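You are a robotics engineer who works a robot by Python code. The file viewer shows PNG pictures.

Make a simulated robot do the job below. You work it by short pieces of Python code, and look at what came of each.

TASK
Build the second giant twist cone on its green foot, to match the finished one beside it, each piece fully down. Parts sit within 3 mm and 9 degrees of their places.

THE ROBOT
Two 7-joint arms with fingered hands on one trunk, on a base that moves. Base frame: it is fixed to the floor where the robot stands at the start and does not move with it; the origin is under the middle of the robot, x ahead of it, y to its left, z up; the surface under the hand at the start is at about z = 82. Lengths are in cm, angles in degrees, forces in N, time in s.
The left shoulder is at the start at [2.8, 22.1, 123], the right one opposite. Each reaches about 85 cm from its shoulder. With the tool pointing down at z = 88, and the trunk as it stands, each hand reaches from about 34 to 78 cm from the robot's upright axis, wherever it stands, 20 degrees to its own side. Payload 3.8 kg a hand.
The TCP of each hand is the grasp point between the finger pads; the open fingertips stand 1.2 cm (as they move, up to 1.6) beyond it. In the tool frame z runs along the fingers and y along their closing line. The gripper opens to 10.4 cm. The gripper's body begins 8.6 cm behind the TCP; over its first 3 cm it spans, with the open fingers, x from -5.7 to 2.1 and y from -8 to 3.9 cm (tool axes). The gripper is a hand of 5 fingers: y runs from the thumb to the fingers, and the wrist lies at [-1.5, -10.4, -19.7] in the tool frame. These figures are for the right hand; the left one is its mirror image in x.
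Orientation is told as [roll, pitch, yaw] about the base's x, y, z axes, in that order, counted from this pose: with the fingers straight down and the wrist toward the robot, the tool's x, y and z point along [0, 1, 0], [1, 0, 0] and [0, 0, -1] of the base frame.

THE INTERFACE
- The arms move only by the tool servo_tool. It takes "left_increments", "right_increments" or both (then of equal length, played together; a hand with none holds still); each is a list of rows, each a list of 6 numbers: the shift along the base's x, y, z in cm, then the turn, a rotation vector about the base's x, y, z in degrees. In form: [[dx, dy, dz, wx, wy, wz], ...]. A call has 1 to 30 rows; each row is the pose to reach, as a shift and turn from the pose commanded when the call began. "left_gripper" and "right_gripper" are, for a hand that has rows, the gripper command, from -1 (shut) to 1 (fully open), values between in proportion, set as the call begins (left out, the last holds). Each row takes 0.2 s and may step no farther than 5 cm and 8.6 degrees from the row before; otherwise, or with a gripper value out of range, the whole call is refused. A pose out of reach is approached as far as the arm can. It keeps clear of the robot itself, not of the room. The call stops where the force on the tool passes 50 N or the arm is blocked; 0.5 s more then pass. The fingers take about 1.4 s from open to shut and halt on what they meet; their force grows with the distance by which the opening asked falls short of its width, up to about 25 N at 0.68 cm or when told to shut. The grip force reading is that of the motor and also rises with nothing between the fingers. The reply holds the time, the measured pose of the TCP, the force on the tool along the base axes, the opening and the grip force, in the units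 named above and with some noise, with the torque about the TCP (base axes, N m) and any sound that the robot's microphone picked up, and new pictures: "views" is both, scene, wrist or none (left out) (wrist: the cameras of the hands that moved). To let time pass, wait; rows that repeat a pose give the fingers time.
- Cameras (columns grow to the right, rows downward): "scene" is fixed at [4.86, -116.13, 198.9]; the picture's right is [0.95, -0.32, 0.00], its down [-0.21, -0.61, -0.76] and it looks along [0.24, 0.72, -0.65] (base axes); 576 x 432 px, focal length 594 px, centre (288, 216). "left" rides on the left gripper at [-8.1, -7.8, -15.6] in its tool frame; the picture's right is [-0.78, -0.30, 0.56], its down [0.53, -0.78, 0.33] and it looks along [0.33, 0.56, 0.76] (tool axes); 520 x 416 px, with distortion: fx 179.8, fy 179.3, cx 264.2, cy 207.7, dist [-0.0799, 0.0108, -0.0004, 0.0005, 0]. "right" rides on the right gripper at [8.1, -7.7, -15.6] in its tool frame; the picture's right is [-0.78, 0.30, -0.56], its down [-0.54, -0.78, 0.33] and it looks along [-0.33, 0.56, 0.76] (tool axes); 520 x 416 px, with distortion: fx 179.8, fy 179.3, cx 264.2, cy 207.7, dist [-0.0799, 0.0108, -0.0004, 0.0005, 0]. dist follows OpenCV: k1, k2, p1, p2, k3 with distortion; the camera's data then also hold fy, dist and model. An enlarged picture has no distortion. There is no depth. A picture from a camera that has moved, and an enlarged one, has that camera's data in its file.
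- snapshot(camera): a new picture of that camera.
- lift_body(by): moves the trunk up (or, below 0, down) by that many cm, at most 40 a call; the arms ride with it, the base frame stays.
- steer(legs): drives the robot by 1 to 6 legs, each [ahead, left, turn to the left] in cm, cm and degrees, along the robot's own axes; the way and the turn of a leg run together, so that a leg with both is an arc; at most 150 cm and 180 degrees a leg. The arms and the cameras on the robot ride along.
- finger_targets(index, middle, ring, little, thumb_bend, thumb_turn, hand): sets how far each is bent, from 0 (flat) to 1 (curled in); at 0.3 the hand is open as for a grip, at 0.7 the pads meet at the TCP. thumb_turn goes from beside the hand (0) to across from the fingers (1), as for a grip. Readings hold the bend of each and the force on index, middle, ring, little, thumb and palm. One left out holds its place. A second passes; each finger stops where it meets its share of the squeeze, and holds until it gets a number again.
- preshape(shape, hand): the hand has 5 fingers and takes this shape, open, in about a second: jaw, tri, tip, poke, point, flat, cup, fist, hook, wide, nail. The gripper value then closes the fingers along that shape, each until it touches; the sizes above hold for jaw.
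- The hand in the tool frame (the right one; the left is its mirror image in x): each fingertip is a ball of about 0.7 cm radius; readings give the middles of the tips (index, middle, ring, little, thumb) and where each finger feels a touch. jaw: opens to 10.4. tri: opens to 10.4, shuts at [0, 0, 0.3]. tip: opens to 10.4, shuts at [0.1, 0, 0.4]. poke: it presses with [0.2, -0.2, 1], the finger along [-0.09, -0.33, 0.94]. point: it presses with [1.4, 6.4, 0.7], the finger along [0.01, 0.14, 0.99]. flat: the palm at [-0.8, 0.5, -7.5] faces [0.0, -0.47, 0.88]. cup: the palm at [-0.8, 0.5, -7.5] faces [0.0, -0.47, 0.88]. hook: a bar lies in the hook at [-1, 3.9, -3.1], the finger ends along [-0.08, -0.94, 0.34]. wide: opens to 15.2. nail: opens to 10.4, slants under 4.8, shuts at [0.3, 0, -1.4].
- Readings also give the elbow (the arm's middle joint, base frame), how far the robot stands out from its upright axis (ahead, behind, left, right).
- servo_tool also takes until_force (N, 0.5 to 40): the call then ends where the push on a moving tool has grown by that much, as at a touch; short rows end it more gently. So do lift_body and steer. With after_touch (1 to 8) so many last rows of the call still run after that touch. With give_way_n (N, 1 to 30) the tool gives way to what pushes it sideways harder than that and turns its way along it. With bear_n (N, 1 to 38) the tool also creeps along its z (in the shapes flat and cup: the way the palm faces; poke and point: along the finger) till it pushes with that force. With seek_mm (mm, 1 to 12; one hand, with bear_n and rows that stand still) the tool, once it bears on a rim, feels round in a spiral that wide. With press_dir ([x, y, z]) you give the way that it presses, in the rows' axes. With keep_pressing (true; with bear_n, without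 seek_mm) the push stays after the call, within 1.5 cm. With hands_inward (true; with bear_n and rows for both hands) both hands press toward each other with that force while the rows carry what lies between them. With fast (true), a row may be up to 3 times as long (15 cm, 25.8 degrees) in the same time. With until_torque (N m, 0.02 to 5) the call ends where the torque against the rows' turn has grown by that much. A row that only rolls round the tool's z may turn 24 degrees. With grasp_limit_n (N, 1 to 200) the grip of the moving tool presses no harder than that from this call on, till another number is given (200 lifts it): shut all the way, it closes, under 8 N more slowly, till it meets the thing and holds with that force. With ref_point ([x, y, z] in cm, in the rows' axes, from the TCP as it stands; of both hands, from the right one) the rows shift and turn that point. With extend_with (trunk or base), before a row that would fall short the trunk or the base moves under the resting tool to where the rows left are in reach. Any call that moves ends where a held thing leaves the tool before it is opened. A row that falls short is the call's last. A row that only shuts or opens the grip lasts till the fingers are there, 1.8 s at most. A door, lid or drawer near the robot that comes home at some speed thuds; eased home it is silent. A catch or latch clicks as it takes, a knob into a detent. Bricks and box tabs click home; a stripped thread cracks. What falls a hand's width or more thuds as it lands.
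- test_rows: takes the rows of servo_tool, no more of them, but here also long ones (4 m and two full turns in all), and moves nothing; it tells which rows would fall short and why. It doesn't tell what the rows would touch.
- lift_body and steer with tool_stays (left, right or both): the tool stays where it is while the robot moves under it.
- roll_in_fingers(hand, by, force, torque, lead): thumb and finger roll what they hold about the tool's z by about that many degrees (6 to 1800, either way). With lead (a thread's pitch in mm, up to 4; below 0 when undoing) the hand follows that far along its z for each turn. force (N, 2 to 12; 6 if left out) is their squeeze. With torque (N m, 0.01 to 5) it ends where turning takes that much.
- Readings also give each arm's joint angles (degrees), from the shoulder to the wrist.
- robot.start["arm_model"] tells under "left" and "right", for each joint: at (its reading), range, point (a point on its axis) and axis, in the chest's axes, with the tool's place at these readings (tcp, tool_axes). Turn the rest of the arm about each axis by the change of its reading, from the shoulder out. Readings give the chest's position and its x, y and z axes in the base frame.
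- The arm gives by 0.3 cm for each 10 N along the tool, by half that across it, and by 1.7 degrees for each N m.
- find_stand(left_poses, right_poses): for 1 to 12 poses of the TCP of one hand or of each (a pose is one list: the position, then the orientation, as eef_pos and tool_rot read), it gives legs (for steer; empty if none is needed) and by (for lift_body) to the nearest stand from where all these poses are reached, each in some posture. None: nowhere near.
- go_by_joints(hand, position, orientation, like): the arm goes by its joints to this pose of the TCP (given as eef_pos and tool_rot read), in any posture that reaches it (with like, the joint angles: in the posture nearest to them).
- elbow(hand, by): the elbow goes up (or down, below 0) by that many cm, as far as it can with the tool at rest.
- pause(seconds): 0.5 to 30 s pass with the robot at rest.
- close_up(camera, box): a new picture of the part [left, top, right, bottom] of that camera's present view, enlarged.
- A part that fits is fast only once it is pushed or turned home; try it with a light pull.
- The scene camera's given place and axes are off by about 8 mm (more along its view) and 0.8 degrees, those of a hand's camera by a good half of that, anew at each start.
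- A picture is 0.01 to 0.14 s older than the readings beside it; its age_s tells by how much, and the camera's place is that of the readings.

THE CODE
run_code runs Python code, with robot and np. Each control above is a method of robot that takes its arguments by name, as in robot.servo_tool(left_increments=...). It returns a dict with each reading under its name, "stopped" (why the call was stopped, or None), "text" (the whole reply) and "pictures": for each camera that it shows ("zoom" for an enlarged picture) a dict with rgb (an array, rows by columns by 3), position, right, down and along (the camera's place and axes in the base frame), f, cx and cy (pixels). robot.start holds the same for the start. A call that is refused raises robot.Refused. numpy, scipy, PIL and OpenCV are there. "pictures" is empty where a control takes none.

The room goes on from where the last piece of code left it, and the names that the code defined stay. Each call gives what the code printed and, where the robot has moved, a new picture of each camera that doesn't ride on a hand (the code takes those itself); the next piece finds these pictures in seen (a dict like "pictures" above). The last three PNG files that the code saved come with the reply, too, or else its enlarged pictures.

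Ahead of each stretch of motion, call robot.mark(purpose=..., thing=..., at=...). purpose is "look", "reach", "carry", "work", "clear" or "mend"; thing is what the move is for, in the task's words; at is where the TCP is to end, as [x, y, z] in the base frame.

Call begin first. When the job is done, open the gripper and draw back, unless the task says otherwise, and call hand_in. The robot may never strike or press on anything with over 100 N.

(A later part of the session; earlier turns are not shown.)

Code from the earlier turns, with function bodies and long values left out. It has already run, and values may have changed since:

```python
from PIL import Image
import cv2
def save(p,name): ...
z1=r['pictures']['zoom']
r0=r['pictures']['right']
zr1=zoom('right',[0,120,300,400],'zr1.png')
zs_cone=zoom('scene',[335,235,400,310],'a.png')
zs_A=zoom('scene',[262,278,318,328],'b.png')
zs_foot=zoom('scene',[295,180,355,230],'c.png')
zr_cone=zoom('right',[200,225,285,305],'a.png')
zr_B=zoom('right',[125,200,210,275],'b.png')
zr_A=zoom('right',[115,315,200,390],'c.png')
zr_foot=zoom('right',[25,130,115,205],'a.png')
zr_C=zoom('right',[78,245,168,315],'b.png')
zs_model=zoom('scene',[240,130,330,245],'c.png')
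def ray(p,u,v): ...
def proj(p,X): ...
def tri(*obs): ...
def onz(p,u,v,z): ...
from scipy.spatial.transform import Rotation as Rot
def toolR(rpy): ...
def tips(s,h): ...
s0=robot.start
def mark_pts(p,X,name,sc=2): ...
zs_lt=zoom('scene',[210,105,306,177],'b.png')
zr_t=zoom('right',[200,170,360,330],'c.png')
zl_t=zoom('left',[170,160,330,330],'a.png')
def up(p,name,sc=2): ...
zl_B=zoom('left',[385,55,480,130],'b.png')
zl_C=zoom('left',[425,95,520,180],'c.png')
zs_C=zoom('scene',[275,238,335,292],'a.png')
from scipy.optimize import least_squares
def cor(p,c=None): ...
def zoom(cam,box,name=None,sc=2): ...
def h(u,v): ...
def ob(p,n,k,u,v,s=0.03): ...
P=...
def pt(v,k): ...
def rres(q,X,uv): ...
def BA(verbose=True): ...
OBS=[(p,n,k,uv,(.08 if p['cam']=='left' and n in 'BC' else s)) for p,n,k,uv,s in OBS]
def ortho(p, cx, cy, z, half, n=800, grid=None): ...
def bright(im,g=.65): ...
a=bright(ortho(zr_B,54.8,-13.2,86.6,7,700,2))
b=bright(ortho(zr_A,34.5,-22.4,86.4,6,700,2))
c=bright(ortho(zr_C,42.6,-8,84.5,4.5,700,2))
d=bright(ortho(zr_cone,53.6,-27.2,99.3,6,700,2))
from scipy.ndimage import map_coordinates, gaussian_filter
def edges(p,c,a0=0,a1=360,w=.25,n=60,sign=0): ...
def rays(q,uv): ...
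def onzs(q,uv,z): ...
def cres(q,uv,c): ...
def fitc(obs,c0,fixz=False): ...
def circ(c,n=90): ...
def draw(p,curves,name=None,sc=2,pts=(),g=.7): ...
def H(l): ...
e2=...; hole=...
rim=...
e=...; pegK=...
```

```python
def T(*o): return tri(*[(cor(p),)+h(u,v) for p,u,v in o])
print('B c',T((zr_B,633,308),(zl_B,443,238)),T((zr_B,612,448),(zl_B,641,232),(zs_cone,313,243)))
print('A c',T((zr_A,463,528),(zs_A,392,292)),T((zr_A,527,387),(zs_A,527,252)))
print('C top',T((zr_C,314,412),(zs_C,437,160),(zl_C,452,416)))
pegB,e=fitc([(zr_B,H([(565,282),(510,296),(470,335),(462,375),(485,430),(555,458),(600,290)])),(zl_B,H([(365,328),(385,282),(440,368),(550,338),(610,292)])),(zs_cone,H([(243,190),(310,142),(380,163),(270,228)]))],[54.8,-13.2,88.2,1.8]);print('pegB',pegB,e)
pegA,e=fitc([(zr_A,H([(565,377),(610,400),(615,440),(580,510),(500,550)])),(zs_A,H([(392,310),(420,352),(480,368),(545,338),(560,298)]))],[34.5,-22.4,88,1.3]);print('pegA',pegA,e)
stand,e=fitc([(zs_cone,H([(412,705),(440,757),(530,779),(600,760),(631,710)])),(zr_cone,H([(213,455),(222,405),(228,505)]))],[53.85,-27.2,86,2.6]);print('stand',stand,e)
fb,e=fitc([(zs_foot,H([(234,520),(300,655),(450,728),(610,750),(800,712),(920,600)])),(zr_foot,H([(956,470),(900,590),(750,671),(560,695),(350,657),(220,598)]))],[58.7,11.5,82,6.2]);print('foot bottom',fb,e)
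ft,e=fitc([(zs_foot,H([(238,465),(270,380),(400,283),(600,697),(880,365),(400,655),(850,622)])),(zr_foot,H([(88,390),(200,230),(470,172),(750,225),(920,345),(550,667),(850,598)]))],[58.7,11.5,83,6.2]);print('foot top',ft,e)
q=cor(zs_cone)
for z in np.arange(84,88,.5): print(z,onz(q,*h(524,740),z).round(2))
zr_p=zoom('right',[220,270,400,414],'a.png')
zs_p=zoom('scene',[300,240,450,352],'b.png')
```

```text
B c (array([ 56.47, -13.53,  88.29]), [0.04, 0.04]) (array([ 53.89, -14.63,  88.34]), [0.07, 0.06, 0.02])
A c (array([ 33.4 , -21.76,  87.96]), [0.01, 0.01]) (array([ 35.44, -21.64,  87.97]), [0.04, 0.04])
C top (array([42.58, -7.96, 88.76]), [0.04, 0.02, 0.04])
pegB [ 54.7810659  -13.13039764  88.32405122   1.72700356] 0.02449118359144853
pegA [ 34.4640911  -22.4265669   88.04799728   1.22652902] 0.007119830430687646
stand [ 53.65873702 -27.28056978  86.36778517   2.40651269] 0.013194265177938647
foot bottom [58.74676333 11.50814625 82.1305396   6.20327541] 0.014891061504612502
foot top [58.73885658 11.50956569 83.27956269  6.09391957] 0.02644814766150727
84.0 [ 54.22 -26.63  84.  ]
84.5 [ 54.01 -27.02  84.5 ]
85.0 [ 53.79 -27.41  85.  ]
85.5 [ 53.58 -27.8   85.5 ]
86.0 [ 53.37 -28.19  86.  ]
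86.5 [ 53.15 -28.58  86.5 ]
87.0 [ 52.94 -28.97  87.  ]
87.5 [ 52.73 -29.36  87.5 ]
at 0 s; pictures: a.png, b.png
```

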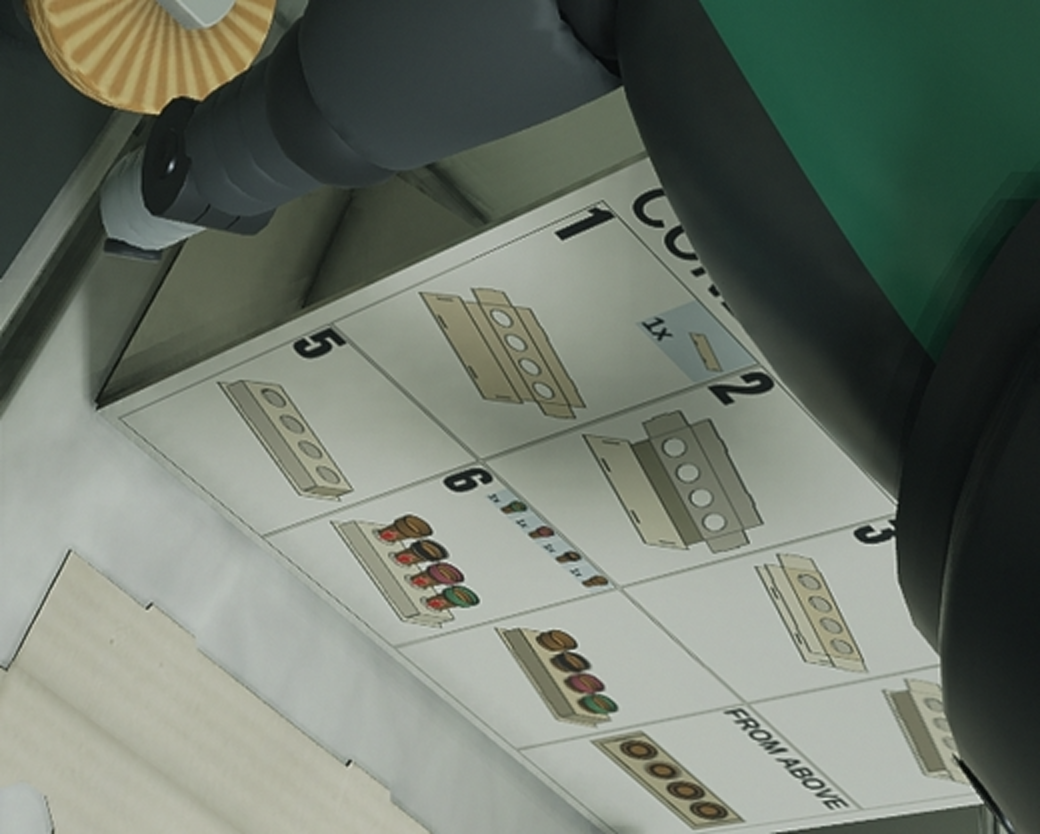

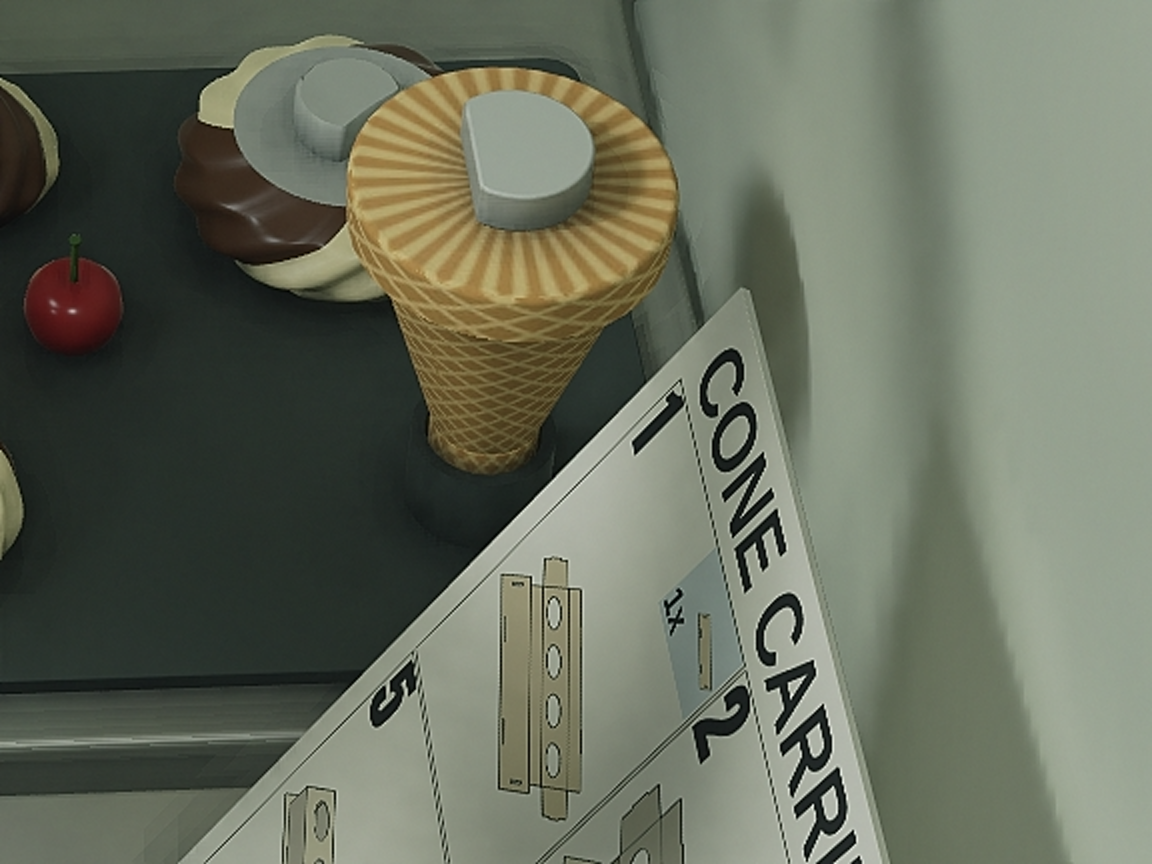

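```python
for n,a,b in [('p1',(604,201),(681,380)),('p2',(336,324),(416,651)),('p3',(757,363),(746,671))]:
    P[n]=T((zr_p,)+a,(zs_p,)+b)[0]; ob(zr_p,n,None,*a,.06); ob(zs_p,n,None,*b,.05)
BA()
ims=[zoom('right',[48,138,88,172]) for i in range(6)]
zh=ims[0];av=np.mean([i['rgb'].astype(float) for i in ims],0)
Image.fromarray(cv2.resize(np.clip(av*4.5,0,255).astype(np.uint8),None,fx=2,fy=2)).save('a.png')
zs_m2=zoom('scene',[245,132,325,212],'b.png')
zl_m2=zoom('left',[270,45,415,215],'c.png')
```

```text
scene [ 0.33 -0.17 -0.74 -0.52 -0.38  0.17] [0.54 0.56 0.68 0.22 0.21 0.27]
left [ 0.51 -0.13  0.85 -0.01  0.   -0.36] [0.17 0.15 0.25 0.3  0.34 0.22]
right [ 0.19 -0.4   0.75  0.05  0.09  0.4 ] [0.17 0.13 0.22 0.28 0.32 0.22]
B [ 54.82 -13.16  86.55   4.04  71.32] [0.16 0.13 0.23 0.03 0.3 ]
A [ 34.49 -22.36  86.31   2.71  20.86] [0.16 0.15 0.23 0.02 0.33]
C [42.63 -7.95 87.49  0.91  8.13] [0.14 0.14 0.23 0.01 0.87]
stem [ 43.53 -16.11  87.64] [0.15 0.13 0.22]
k1 [ 53.11 -25.01  99.3 ] [0.13 0.12 0.16]
k2 [ 52.03 -28.65  99.3 ] [0.14 0.13 0.16]
mch [ 43.54   8.03 112.21] [0.22 0.25 0.23]
p1 [ 51.14 -42.92 105.96] [0.16 0.19 0.18]
p2 [ 44.84 -41.2   94.77] [0.17 0.19 0.21]
p3 [ 48.4  -52.47 105.82] [0.19 0.24 0.22]
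cost 29.42436102201931
[[-1.4, -0.2], [0.5, 0.7], [-1.2, -1.2], [1.9, 0.5], [0.2, 0.3], [-0.2, -1.9], [0.3, 1.3], [-0.1, -0.3], [0.1, 0.4], [-0.9, 1.4], [0.1, -0.6], [0.1, -0.1], [-0.1, -0.0], [2.5, 1.4], [-2.1, -1.1], [1.2, 0.8], [-0.6, -1.0], [0.9, 0.5], [-0.5, -0.1], [0.5, -0.1], [-0.3, -0.1], [-0.5, 0.8], [0.4, -1.3], [-1.0, 0.1], [0.1, 0.0], [-0.6, -0.4], [1.3, 1.3], [-0.6, 0.2], [0.2, -0.4], [0.0, -0.9], [0.6, -0.1], [-0.0, -0.1], [-0.5, 0.5], [0.1, 0.0], [-0.0, 0.1], [-0.1, -0.0], [0.1, -0.2], [-0.1, 0.1], [0.6, -0.9], [-0.9, 0.2], [-0.0, 0.1], [0.1, -0.0], [0.4, -0.1], [-0.5, -0.0], [-0.5, 0.1], [0.0, 0.0], [-0.3, 0.5], [0.1, 0.2], [0.1, 0.2], [-0.1, -0.2], [0.4, 0.4], [-0.6, -0.3], [-0.1, 0.1], [-0.1, -0.2]]
at 0 s; pictures: a.png, b.png, c.png
```

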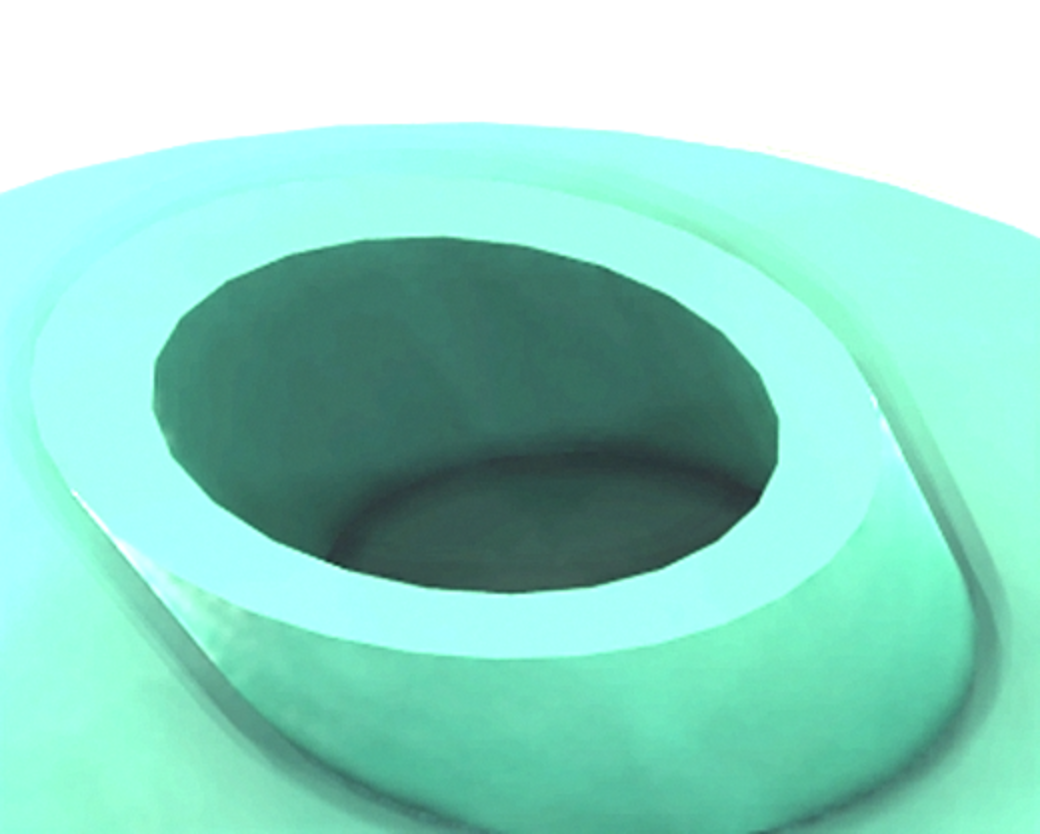

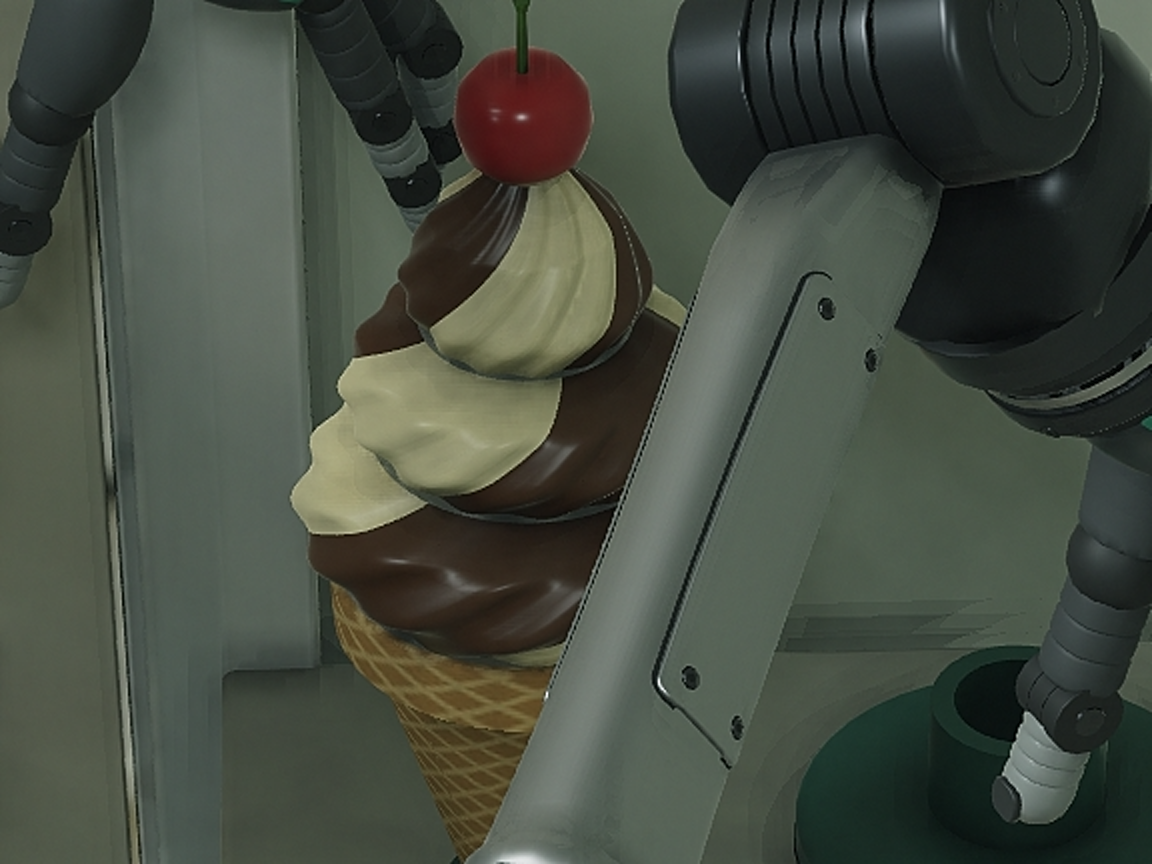

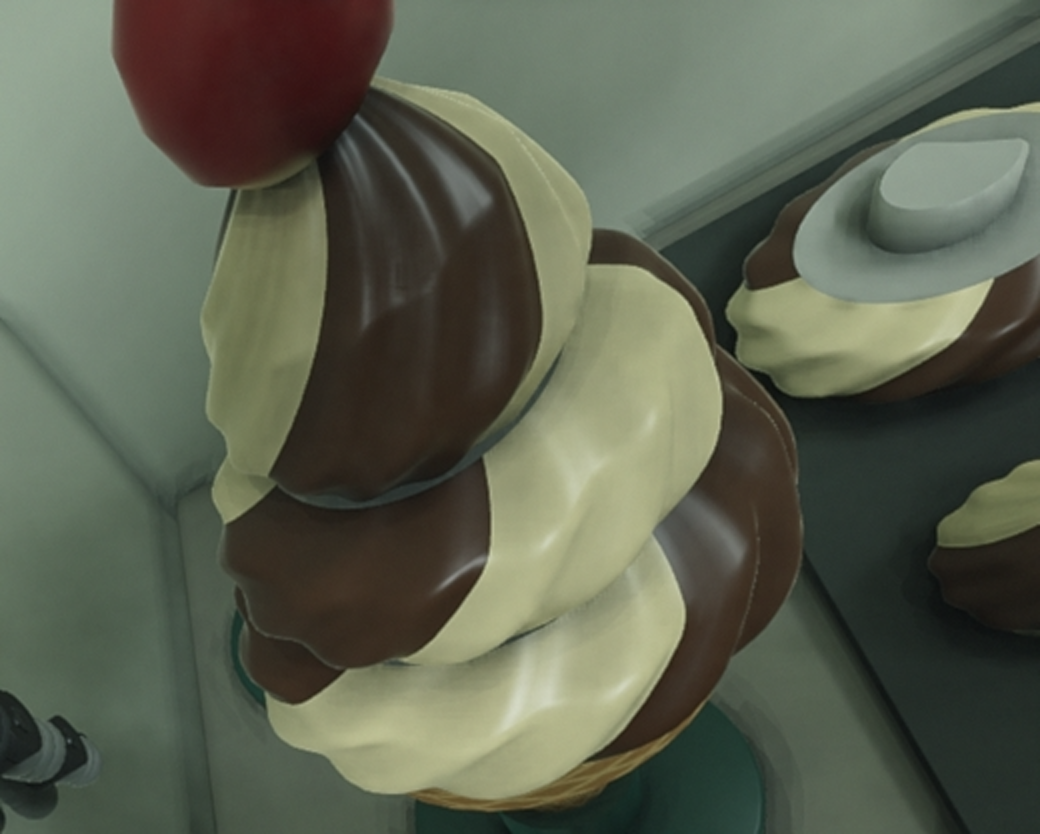

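```python
print('A bc',T((zs_m2,425,342),(zl_m2,484,457)))
print('B cb',T((zs_m2,428,503),(zl_m2,654,533)))
print('stem',onz(cor(zs_lt),*h(839,327),116))
mf,e=fitc([(zs_model,np.array([(195,365),(205,335),(225,318),(352,365),(345,340),(200,385)],float)),(zr1,np.array([(60,121),(100,133),(118,160),(105,197),(60,219)],float))],[43.5,8.1,83.25,6.15],fixz=True);print(mf,e)
MC=np.array([43.55,8.05])
def oncyl(p,u,v,c,r):
    o,d=ray(cor(p),*h(u,v));a=d[:2]@d[:2];b=2*(o[:2]-c)@d[:2];cc=(o[:2]-c)@(o[:2]-c)-r*r
    t=(-b-np.sqrt(max(b*b-4*a*cc,0)))/2/a;X=o+t*d
    return round(np.degrees(np.arctan2(*(X[:2]-c)[::-1]))%360,1),round(X[2],2)
print('A',oncyl(zs_m2,560,378,MC,2.71),oncyl(zs_m2,425,342,MC,2.71),oncyl(zl_m2,484,457,MC,2.71),oncyl(zl_m2,277,484,MC,2.71))
print('B',oncyl(zs_m2,428,503,MC,4.04),oncyl(zl_m2,654,533,MC,4.04),oncyl(zl_m2,345,669,MC,4.04))
# C: boundary curves, loose piece and model, from the scene camera
curve=[(463,244),(464,280),(458,325),(443,368),(415,405),(385,438),(345,464)]
curve_r=[(395,421),(420,436),(440,462),(449,492),(440,525),(420,552),(402,572)]
def curve3(pa,ca,pb,cb):
    cb=np.array(cb,float);t=np.linspace(0,len(cb)-1,200);cbi=np.stack([np.interp(t,range(len(cb)),cb[:,k]) for k in (0,1)],1);out=[]
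    qa,qb=cor(pa),cor(pb)
    for a in ca:
        best=min((tri((qa,)+h(*a),(qb,)+h(*b)) for b in cbi),key=lambda x:x[1][0]);out.append(best[0])
    return np.array(out)
W=curve3(zs_C,curve,zr_C,curve_r);d=W[:,:2]-P['C'][:2]
print(np.c_[np.hypot(*d.T),np.degrees(np.arctan2(d[:,1],d[:,0]))%360,W[:,2]].round(2))
W2=curve3(zs_m2,[(529,190),(522,225),(500,262),(470,297),(432,326)],zl_m2,[(372,86),(440,122),(495,160),(525,225),(542,310),(530,375),(478,442)]);d=W2[:,:2]-MC
print(np.c_[np.hypot(*d.T),np.degrees(np.arctan2(d[:,1],d[:,0]))%360,W2[:,2]].round(2))
```

```text
A bc (array([ 40.86,   8.09, 105.99]), [0.03, 0.03])
B cb (array([ 40.14,   6.05, 102.55]), [0.12, 0.12])
stem [ 43.26447053   7.18749789 116.        ]
[43.42511054  7.95332064 83.24999843  6.23329482] 0.08190571726790186
A (np.float64(269.3), np.float64(106.19)) (np.float64(182.1), np.float64(106.12)) (np.float64(179.3), np.float64(105.97)) (np.float64(88.7), np.float64(105.79))
B (np.float64(213.4), np.float64(102.8)) (np.float64(210.1), np.float64(102.46)) (np.float64(108.6), np.float64(101.25))
[[  0.94 277.55  87.57]
 [  1.25 271.52  87.05]
 [  1.08 269.64  85.84]
 [  2.18 253.55  85.97]
 [  2.6  242.79  85.48]
 [  2.83 232.92  84.81]
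 [  3.05 223.7   84.18]]
[[  0.84 256.95 110.49]
 [  1.32 248.68 109.87]
 [  2.   233.93 109.2 ]
 [  2.52 219.05 108.31]
 [  2.96 199.97 107.24]]
at 0 s; pictures: none, as the robot has not moved
```

```python
zs_w=zoom('scene',[330,60,490,210],'a.png')
zr_w=zoom('right',[60,0,220,150],'b.png')
zs_h=zoom('scene',[165,70,285,170],'c.png')
```

```text
at 0 s; pictures: a.png, b.png, c.png
```

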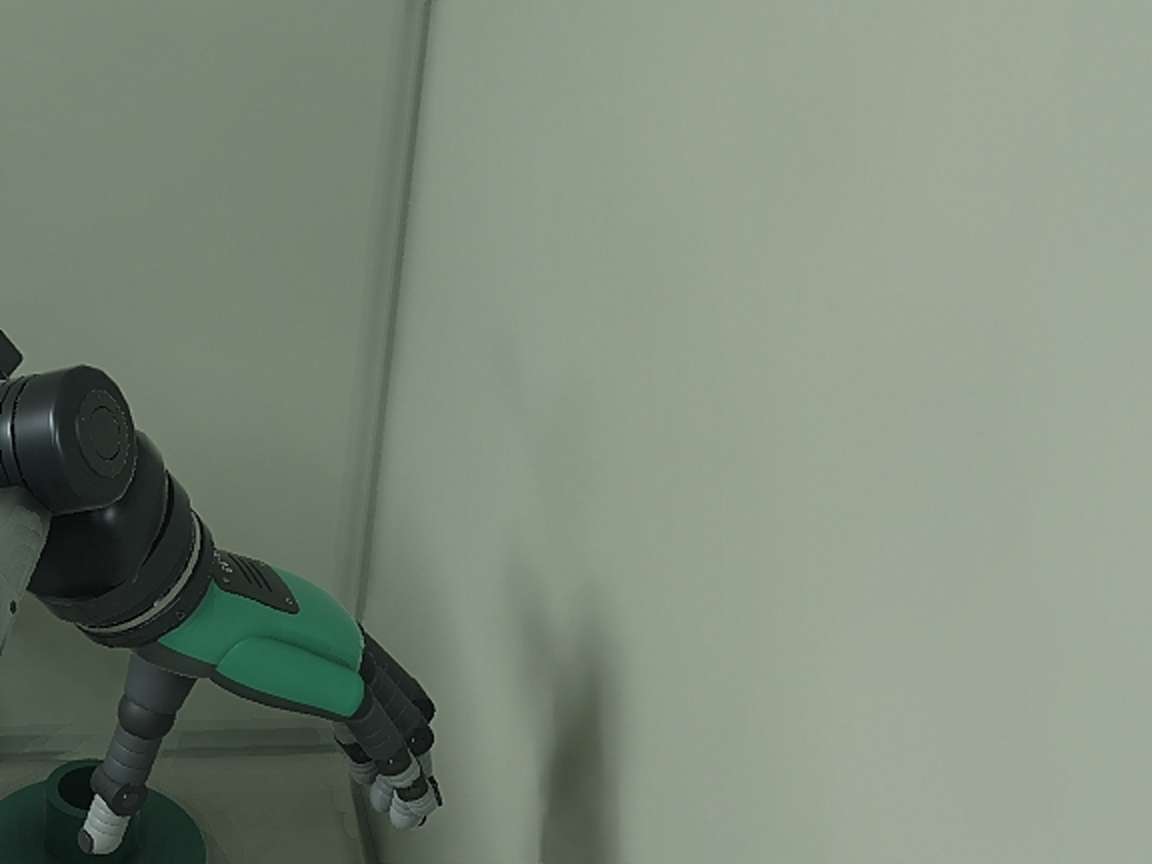

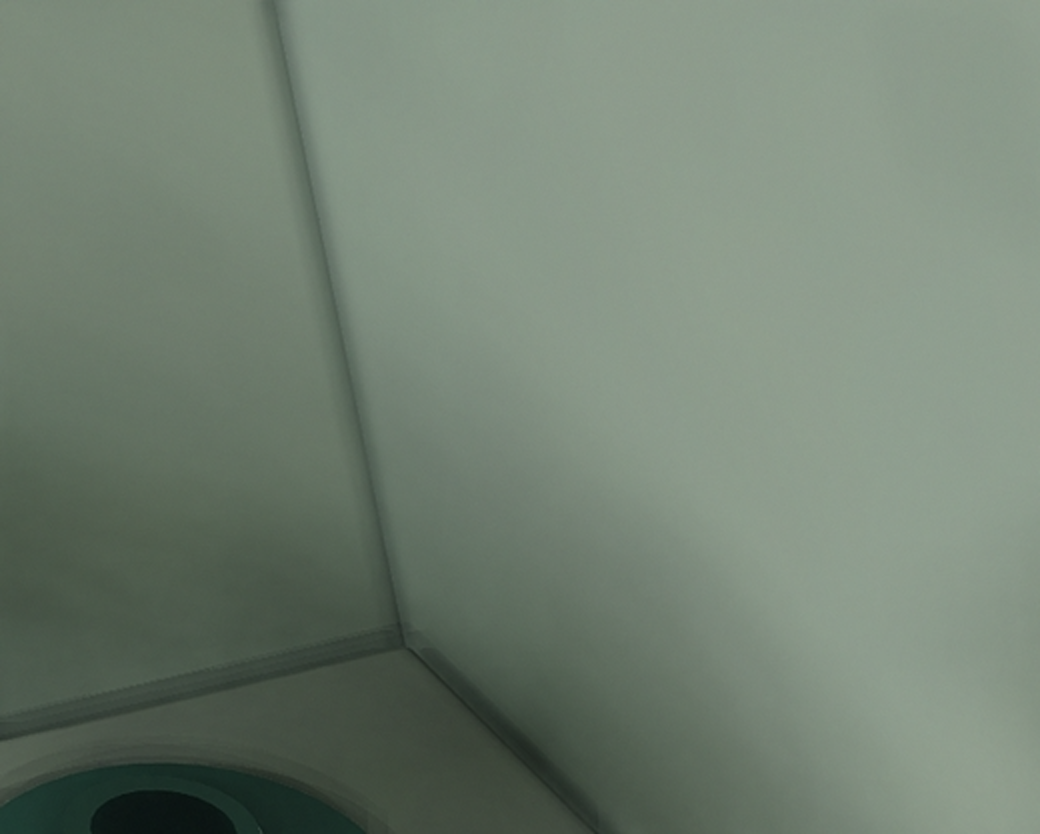

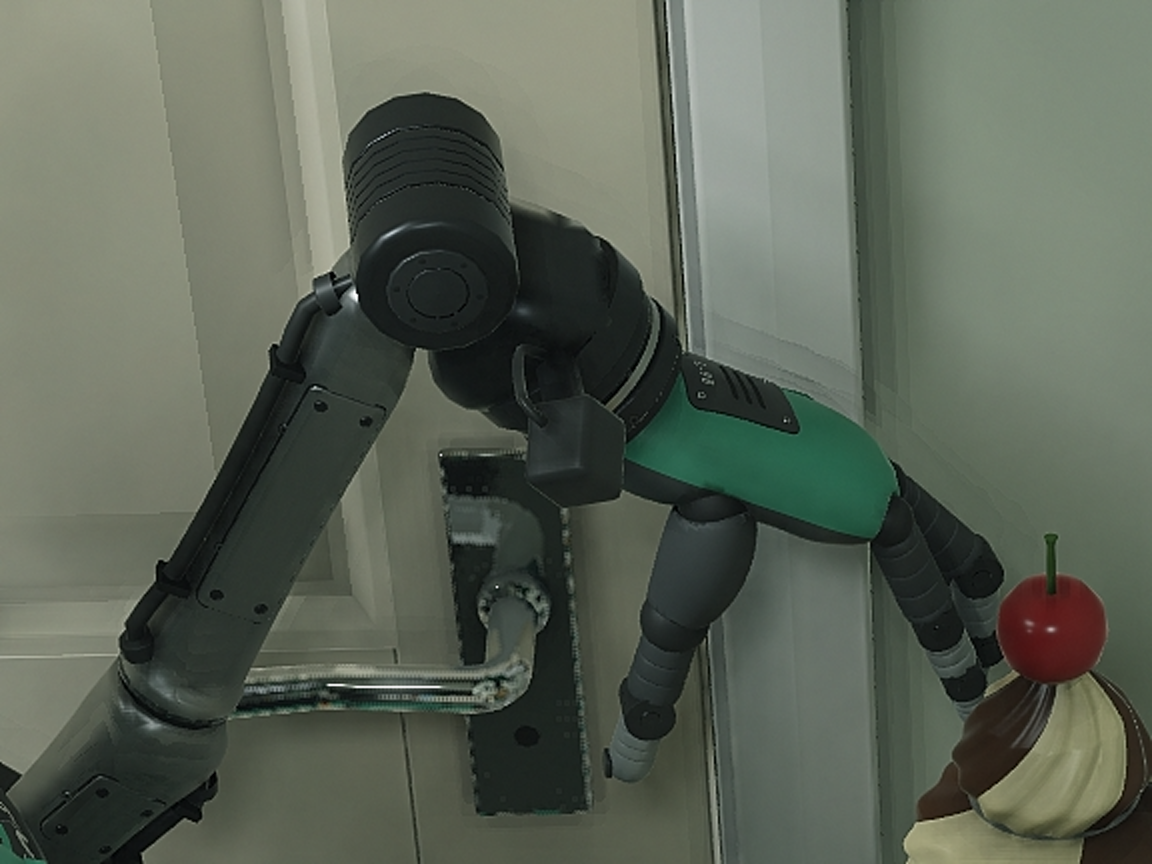

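```python
U=np.array([.9483,-.3173]);V=np.array([.3173,.9483])
obsw=[(zs_w,430,20),(zs_w,366,600),(zr_w,277,10),(zr_w,400,620),(zl_m2,5,322),(zl_m2,165,490)]
def fw(c):
    r=[]
    for p,u,v in obsw:
        o,d=ray(cor(p),*h(u,v));n=np.array([-d[1],d[0]]);n/=np.linalg.norm(n);r.append((c-o[:2])@n)
    return r
s=least_squares(fw,[76,17]);print(s.x,s.x@U,s.x@V,s.fun.round(2))
for u,v in [(405,645),(590,830),(0,740)]:
    X=onz(cor(zr_w),*h(u,v),82.1);print(X.round(1),X[:2]@U,X[:2]@V)
AM=robot.start['arm_model']
def fk(side,q,s):
    m=AM[side];Rc=np.array(s['chest axes']).T;pc=np.array(s['chest position'])
    R=np.eye(3);t=np.zeros(3);pts=[];axs=[]
    for i in range(7):
        p=R@np.array(m['point'][i])+t;a=R@np.array(m['axis'][i]);pts.append(p);axs.append(a)
        Ri=Rot.from_rotvec(a/np.linalg.norm(a)*(q[i]-m['at'][i]),degrees=True).as_matrix()
        R=Ri@R;t=Ri@(t-p)+p
    tcp=R@np.array(m['tcp'])+t;Rt=R@np.array(m['tool_axes']).T
    return np.array(pts)@Rc.T+pc,np.array(axs)@Rc.T,Rc@tcp+pc,Rc@Rt
for sd in ('left','right'):
    pts,axs,tcp,Rt=fk(sd,s0[sd+'_joint angles'],s0);print(sd,tcp.round(2),s0[sd+'_eef_pos']);print(pts.round(1)); print(((pts-tcp)@Rt).round(2)[5:],(axs@Rt).round(3)[6])
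def cyl(c,a,r,n=60):
    a=a/np.linalg.norm(a);e=np.cross(a,[.3,.1,1]);e/=np.linalg.norm(e);f=np.cross(a,e);t=np.linspace(0,2*np.pi,n)[:,None]
    return c+r*(np.cos(t)*e+np.sin(t)*f)
def armcurves(sd,s):
    pts,axs,tcp,Rt=fk(sd,s[sd+'_joint angles'],s);C=[]
    for k in (-4,4): C.append(cyl(pts[5]+k*axs[5],axs[5],2.6))
    a7=(pts[6]-pts[5]);a7/=np.linalg.norm(a7)
    for k in (4,7): C.append(cyl(pts[5]+k*a7,a7,4.0))
    for t in (.2,.5,.8): C.append(cyl(pts[5]*t+pts[4]*(1-t),axs[4],2.6))
    for k in (-5,5): C.append(cyl(pts[3]+k*axs[3],axs[3],5))
    cam=tcp+Rt@np.array([8.1 if sd=='right' else -8.1,-7.7,-15.6])
    for a in np.eye(3): C.append(cyl(cam,a+.01,2.2))
    return C
draw(zs_h,armcurves('left',s0),'a.png')
zs_h2=zoom('scene',[200,100,400,320]);draw(zs_h2,armcurves('right',s0),'b.png')
```

```text
[76.17132606 16.72744387] 66.92565055996461 40.031796777543924 [ 0.13  0.06 -0.11 -0.14 -0.37  0.46]
[75.5 16.3 82.1] 66.41026816659078 39.3619535818397
[71.9  4.2 82.1] 66.87848224784945 26.84063531139714
[60.6 20.5 82.1] 51.00673336969368 38.653918124971966
left [ 38.49  19.47 102.1 ] [38.4, 19.57, 102.21]
[[  2.9  15.2 122.9]
 [  2.9  22.1 122.9]
 [  4.2  23.6 114.3]
 [ 10.1  26.8  94.8]
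 [ 17.7  25.  102.5]
 [ 28.   21.  121.8]
 [ 31.4  21.  117.4]]
[[  1.5  -10.45 -19.72]
 [  1.5   -7.14 -15.33]] [ 0.    -0.602 -0.799]
right [ 51.48 -21.37 113.6 ] [51.39, -21.29, 113.67]
[[  2.9 -15.2 122.9]
 [  2.9 -22.1 122.9]
 [  7.3 -29.7 122.5]
 [ 20.1 -46.  122.7]
 [ 28.3 -39.8 126.3]
 [ 41.  -22.9 133.3]
 [ 44.3 -22.9 128.9]]
[[ -1.5  -10.45 -19.72]
 [ -1.5   -7.14 -15.33]] [-0.     0.602  0.799]
at 0 s; pictures: a.png, b.png
```

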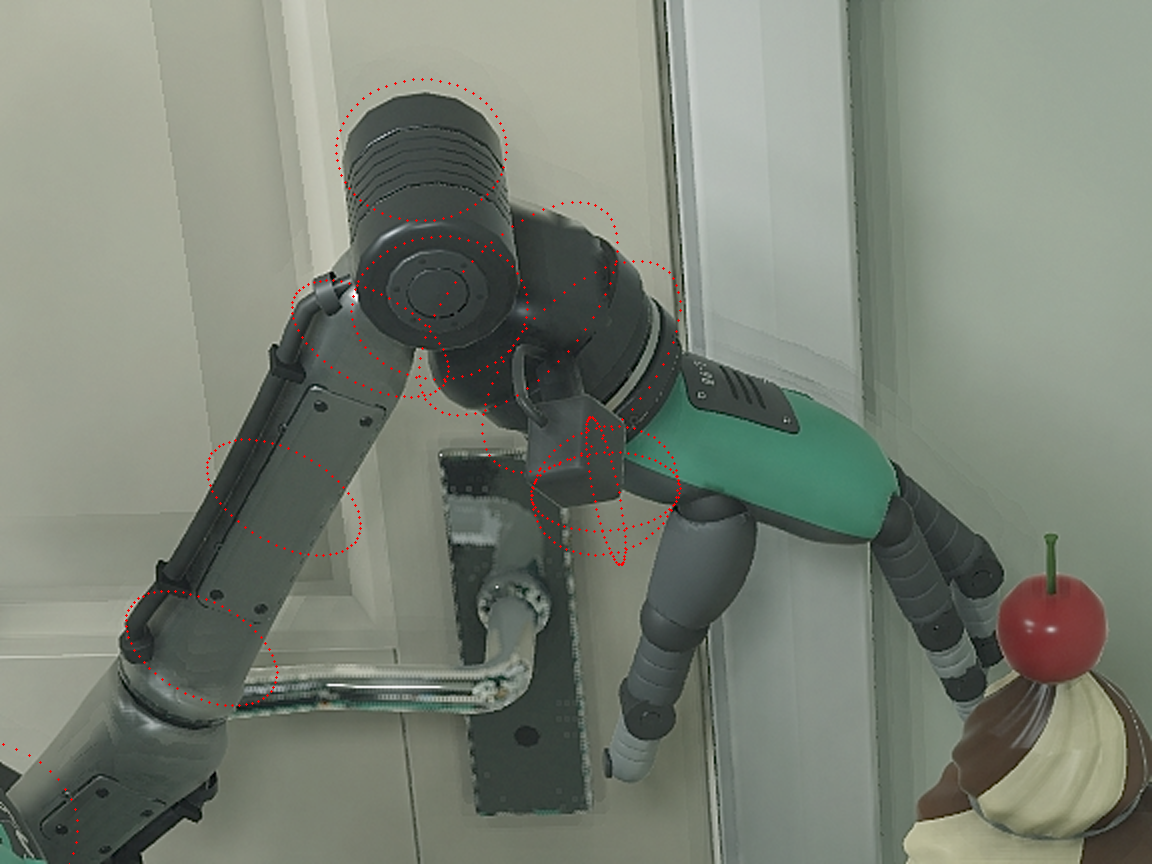

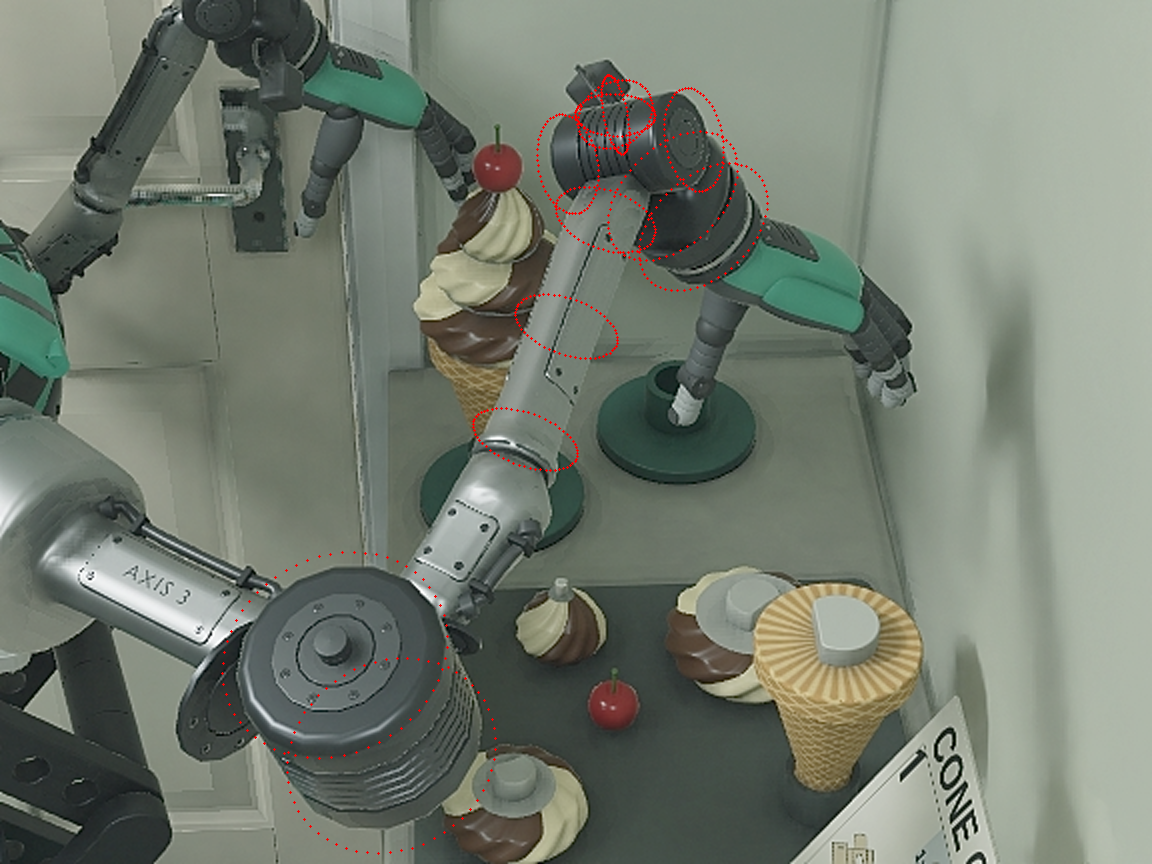

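```python
def uvz(p,u,v,z):
    X=onz(cor(p),*h(u,v),z);return X.round(2),round(X[:2]@U,2),round(X[:2]@V,2)
print('back edge',uvz(zr_B,825,8,82.1),uvz(zr_B,1035,215,82.1),uvz(zr_t,10,90,82.1),uvz(zr_t,260,325,82.1),uvz(zr_t,455,522,82.1))
print('scene',uvz(zs_cone,730,50,82.1),uvz(zs_cone,845,530,82.1))
print('tray back',uvz(zr_B,735,25,82.6),uvz(zr_B,1035,325,82.6))
print('tray left',uvz(zr_B,550,2,82.6),uvz(zr_C,5,312,82.6))
print('front edge',uvz(zl_t,716,527,82.1),uvz(zl_t,1035,490,82.1),uvz(zr_A,5,650,82.1),uvz(zr_A,280,830,82.1))
print('left edge',uvz(zl_t,650,10,82.1),uvz(zl_t,705,460,82.1))
o,d=ray(cor(zs_cone),*h(918,487));
for z in (108,109,110,111,112): print(uvz(zs_cone,918,487,z))
```

```text
back edge (array([ 67.27, -13.36,  82.1 ]), np.float64(68.03), np.float64(8.67)) (array([ 65.23, -20.58,  82.1 ]), np.float64(68.38), np.float64(1.18)) (array([68.46, -8.61, 82.1 ]), np.float64(67.65), np.float64(13.55)) (array([ 63.88, -26.56,  82.1 ]), np.float64(69.01), np.float64(-4.91)) (array([ 59.09, -42.75,  82.1 ]), np.float64(69.6), np.float64(-21.79))
scene (array([69.17, -5.87, 82.1 ]), np.float64(67.45), np.float64(16.38)) (array([ 64.73, -21.62,  82.1 ]), np.float64(68.24), np.float64(0.04))
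tray back (array([ 65.39, -11.85,  82.6 ]), np.float64(65.77), np.float64(9.51)) (array([ 62.4 , -21.84,  82.6 ]), np.float64(66.1), np.float64(-0.91))
tray left (array([63.54, -8.25, 82.6 ]), np.float64(62.87), np.float64(12.34)) (array([42.17, -2.2 , 82.6 ]), np.float64(40.69), np.float64(11.3))
front edge (array([39.54, 25.91, 82.1 ]), np.float64(29.28), np.float64(37.12)) (array([35.8 , 13.77, 82.1 ]), np.float64(29.58), np.float64(24.42)) (array([ 29.15, -16.49,  82.1 ]), np.float64(32.88), np.float64(-6.38)) (array([ 27.44, -22.47,  82.1 ]), np.float64(33.15), np.float64(-12.6))
left edge (array([67.26, 18.09, 82.1 ]), np.float64(58.04), np.float64(38.5)) (array([42.34, 25.25, 82.1 ]), np.float64(32.14), np.float64(37.37))
(array([ 53.29, -42.05, 108.  ]), np.float64(63.87), np.float64(-22.96))
(array([ 52.76, -42.86, 109.  ]), np.float64(63.63), np.float64(-23.9))
(array([ 52.23, -43.68, 110.  ]), np.float64(63.39), np.float64(-24.85))
(array([ 51.71, -44.49, 111.  ]), np.float64(63.15), np.float64(-25.79))
(array([ 51.18, -45.31, 112.  ]), np.float64(62.91), np.float64(-26.73))
at 0 s; pictures: none, as the robot has not moved
```

```python
U=np.array([.962,-.272]);V=np.array([.272,.962])
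for name,pos in [('K place',[58.75,11.5,99.7]),('B place',[58.75,11.5,103.7]),('cherry place',[58.75,11.5,113]),('K pick',[53.85,-27.2,99]),('B pick',[54.8,-13.2,87.8])]:
    for yaw in (-100,-67,-16,0,20,40,60,75,90,113):
        r=robot.find_stand(right_poses=[pos+[0,0,yaw]])
        print(name,yaw,{k:v for k,v in r.items() if k not in('text','pictures','stopped')})
print(r['text'])
```

```text
K place -100 {'legs': [[0.0, 0.0, 60.0]], 'by': 0.0}
K place -67 {'legs': [[0.0, 0.0, 60.0]], 'by': 0.0}
K place -16 {'legs': [[0.0, 0.0, 15.0]], 'by': -10.0}
K place 0 {'legs': [[0.0, 0.0, 15.0]], 'by': -10.0}
K place 20 {'legs': [[0.0, 0.0, 15.0]], 'by': 0.0}
K place 40 {'legs': [[0.0, 0.0, 15.0]], 'by': 0.0}
K place 60 {'legs': [[0.0, 0.0, 15.0]], 'by': -10.0}
K place 75 {'legs': [[0.0, 0.0, 30.0]], 'by': 0.0}
K place 90 {'legs': [[0.0, 0.0, 30.0]], 'by': -10.0}
K place 113 {'legs': [[0.0, 0.0, 60.0]], 'by': 0.0}
B place -100 {'legs': [[0.0, 0.0, 60.0]], 'by': 0.0}
B place -67 {'legs': [[0.0, 0.0, 60.0]], 'by': 0.0}
B place -16 {'legs': [[0.0, 0.0, 30.0]], 'by': 0.0}
B place 0 {'legs': [[0.0, 0.0, 15.0]], 'by': 0.0}
B place 20 {'legs': [[0.0, 0.0, 15.0]], 'by': 0.0}
B place 40 {'legs': [[0.0, 0.0, 15.0]], 'by': 0.0}
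B place 60 {'legs': [[0.0, 0.0, 15.0]], 'by': -10.0}
B place 75 {'legs': [[0.0, 0.0, 30.0]], 'by': 0.0}
B place 90 {'legs': [[0.0, 0.0, 30.0]], 'by': -10.0}
B place 113 {'legs': [[0.0, 0.0, 60.0]], 'by': 0.0}
cherry place -100 {'legs': [[0.0, 0.0, 60.0]], 'by': 0.0}
cherry place -67 {'legs': [[0.0, 0.0, 60.0]], 'by': 0.0}
cherry place -16 {'legs': [[0.0, 0.0, 30.0]], 'by': 0.0}
cherry place 0 {'legs': [[0.0, 0.0, 30.0]], 'by': 0.0}
cherry place 20 {'legs': [[0.0, 0.0, 15.0]], 'by': 0.0}
cherry place 40 {'legs': [[0.0, 0.0, 15.0]], 'by': 0.0}
cherry place 60 {'legs': [[0.0, 0.0, 30.0]], 'by': 0.0}
cherry place 75 {'legs': [[0.0, 0.0, 30.0]], 'by': 0.0}
cherry place 90 {'legs': [[0.0, 0.0, 30.0]], 'by': 0.0}
cherry place 113 {'legs': [[0.0, 0.0, 60.0]], 'by': 0.0}
K pick -100 {'legs': [], 'by': -10.0}
K pick -67 {'legs': [], 'by': 0.0}
K pick -16 {'legs': [], 'by': 0.0}
K pick 0 {'legs': [], 'by': 0.0}
K pick 20 {'legs': [], 'by': 0.0}
K pick 40 {'legs': [], 'by': 0.0}
K pick 60 {'legs': [], 'by': 0.0}
K pick 75 {'legs': [], 'by': -10.0}
K pick 90 {'legs': [[0.0, 0.0, 15.0]], 'by': 0.0}
K pick 113 {'legs': [[0.0, 0.0, 30.0]], 'by': 0.0}
B pick -100 {'legs': [], 'by': -20.0}
B pick -67 {'legs': [], 'by': -10.0}
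B pick -16 {'legs': [], 'by': 0.0}
B pick 0 {'legs': [], 'by': 0.0}
B pick 20 {'legs': [], 'by': 0.0}
B pick 40 {'legs': [], 'by': 0.0}
B pick 60 {'legs': [], 'by': -10.0}
B pick 75 {'legs': [], 'by': -10.0}
B pick 90 {'legs': [], 'by': -20.0}
B pick 113 {'legs': [], 'by': -30.0}
legs: []
by: -30.0
at 0 s; pictures: scene
```

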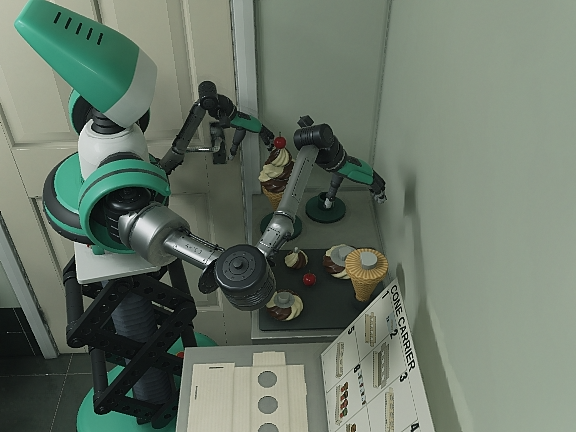

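```python
zl_b=zoom('left',[280,200,520,416]);draw(zl_b,[],'a.png',g=.55)
zs_b=zoom('scene',[0,200,330,432]);draw(zs_b,[],'b.png',g=.55)
zr_b=zoom('right',[0,280,200,416]);draw(zr_b,[],'c.png',g=.55)
```

```text
at 0 s; pictures: a.png, b.png, c.png
```

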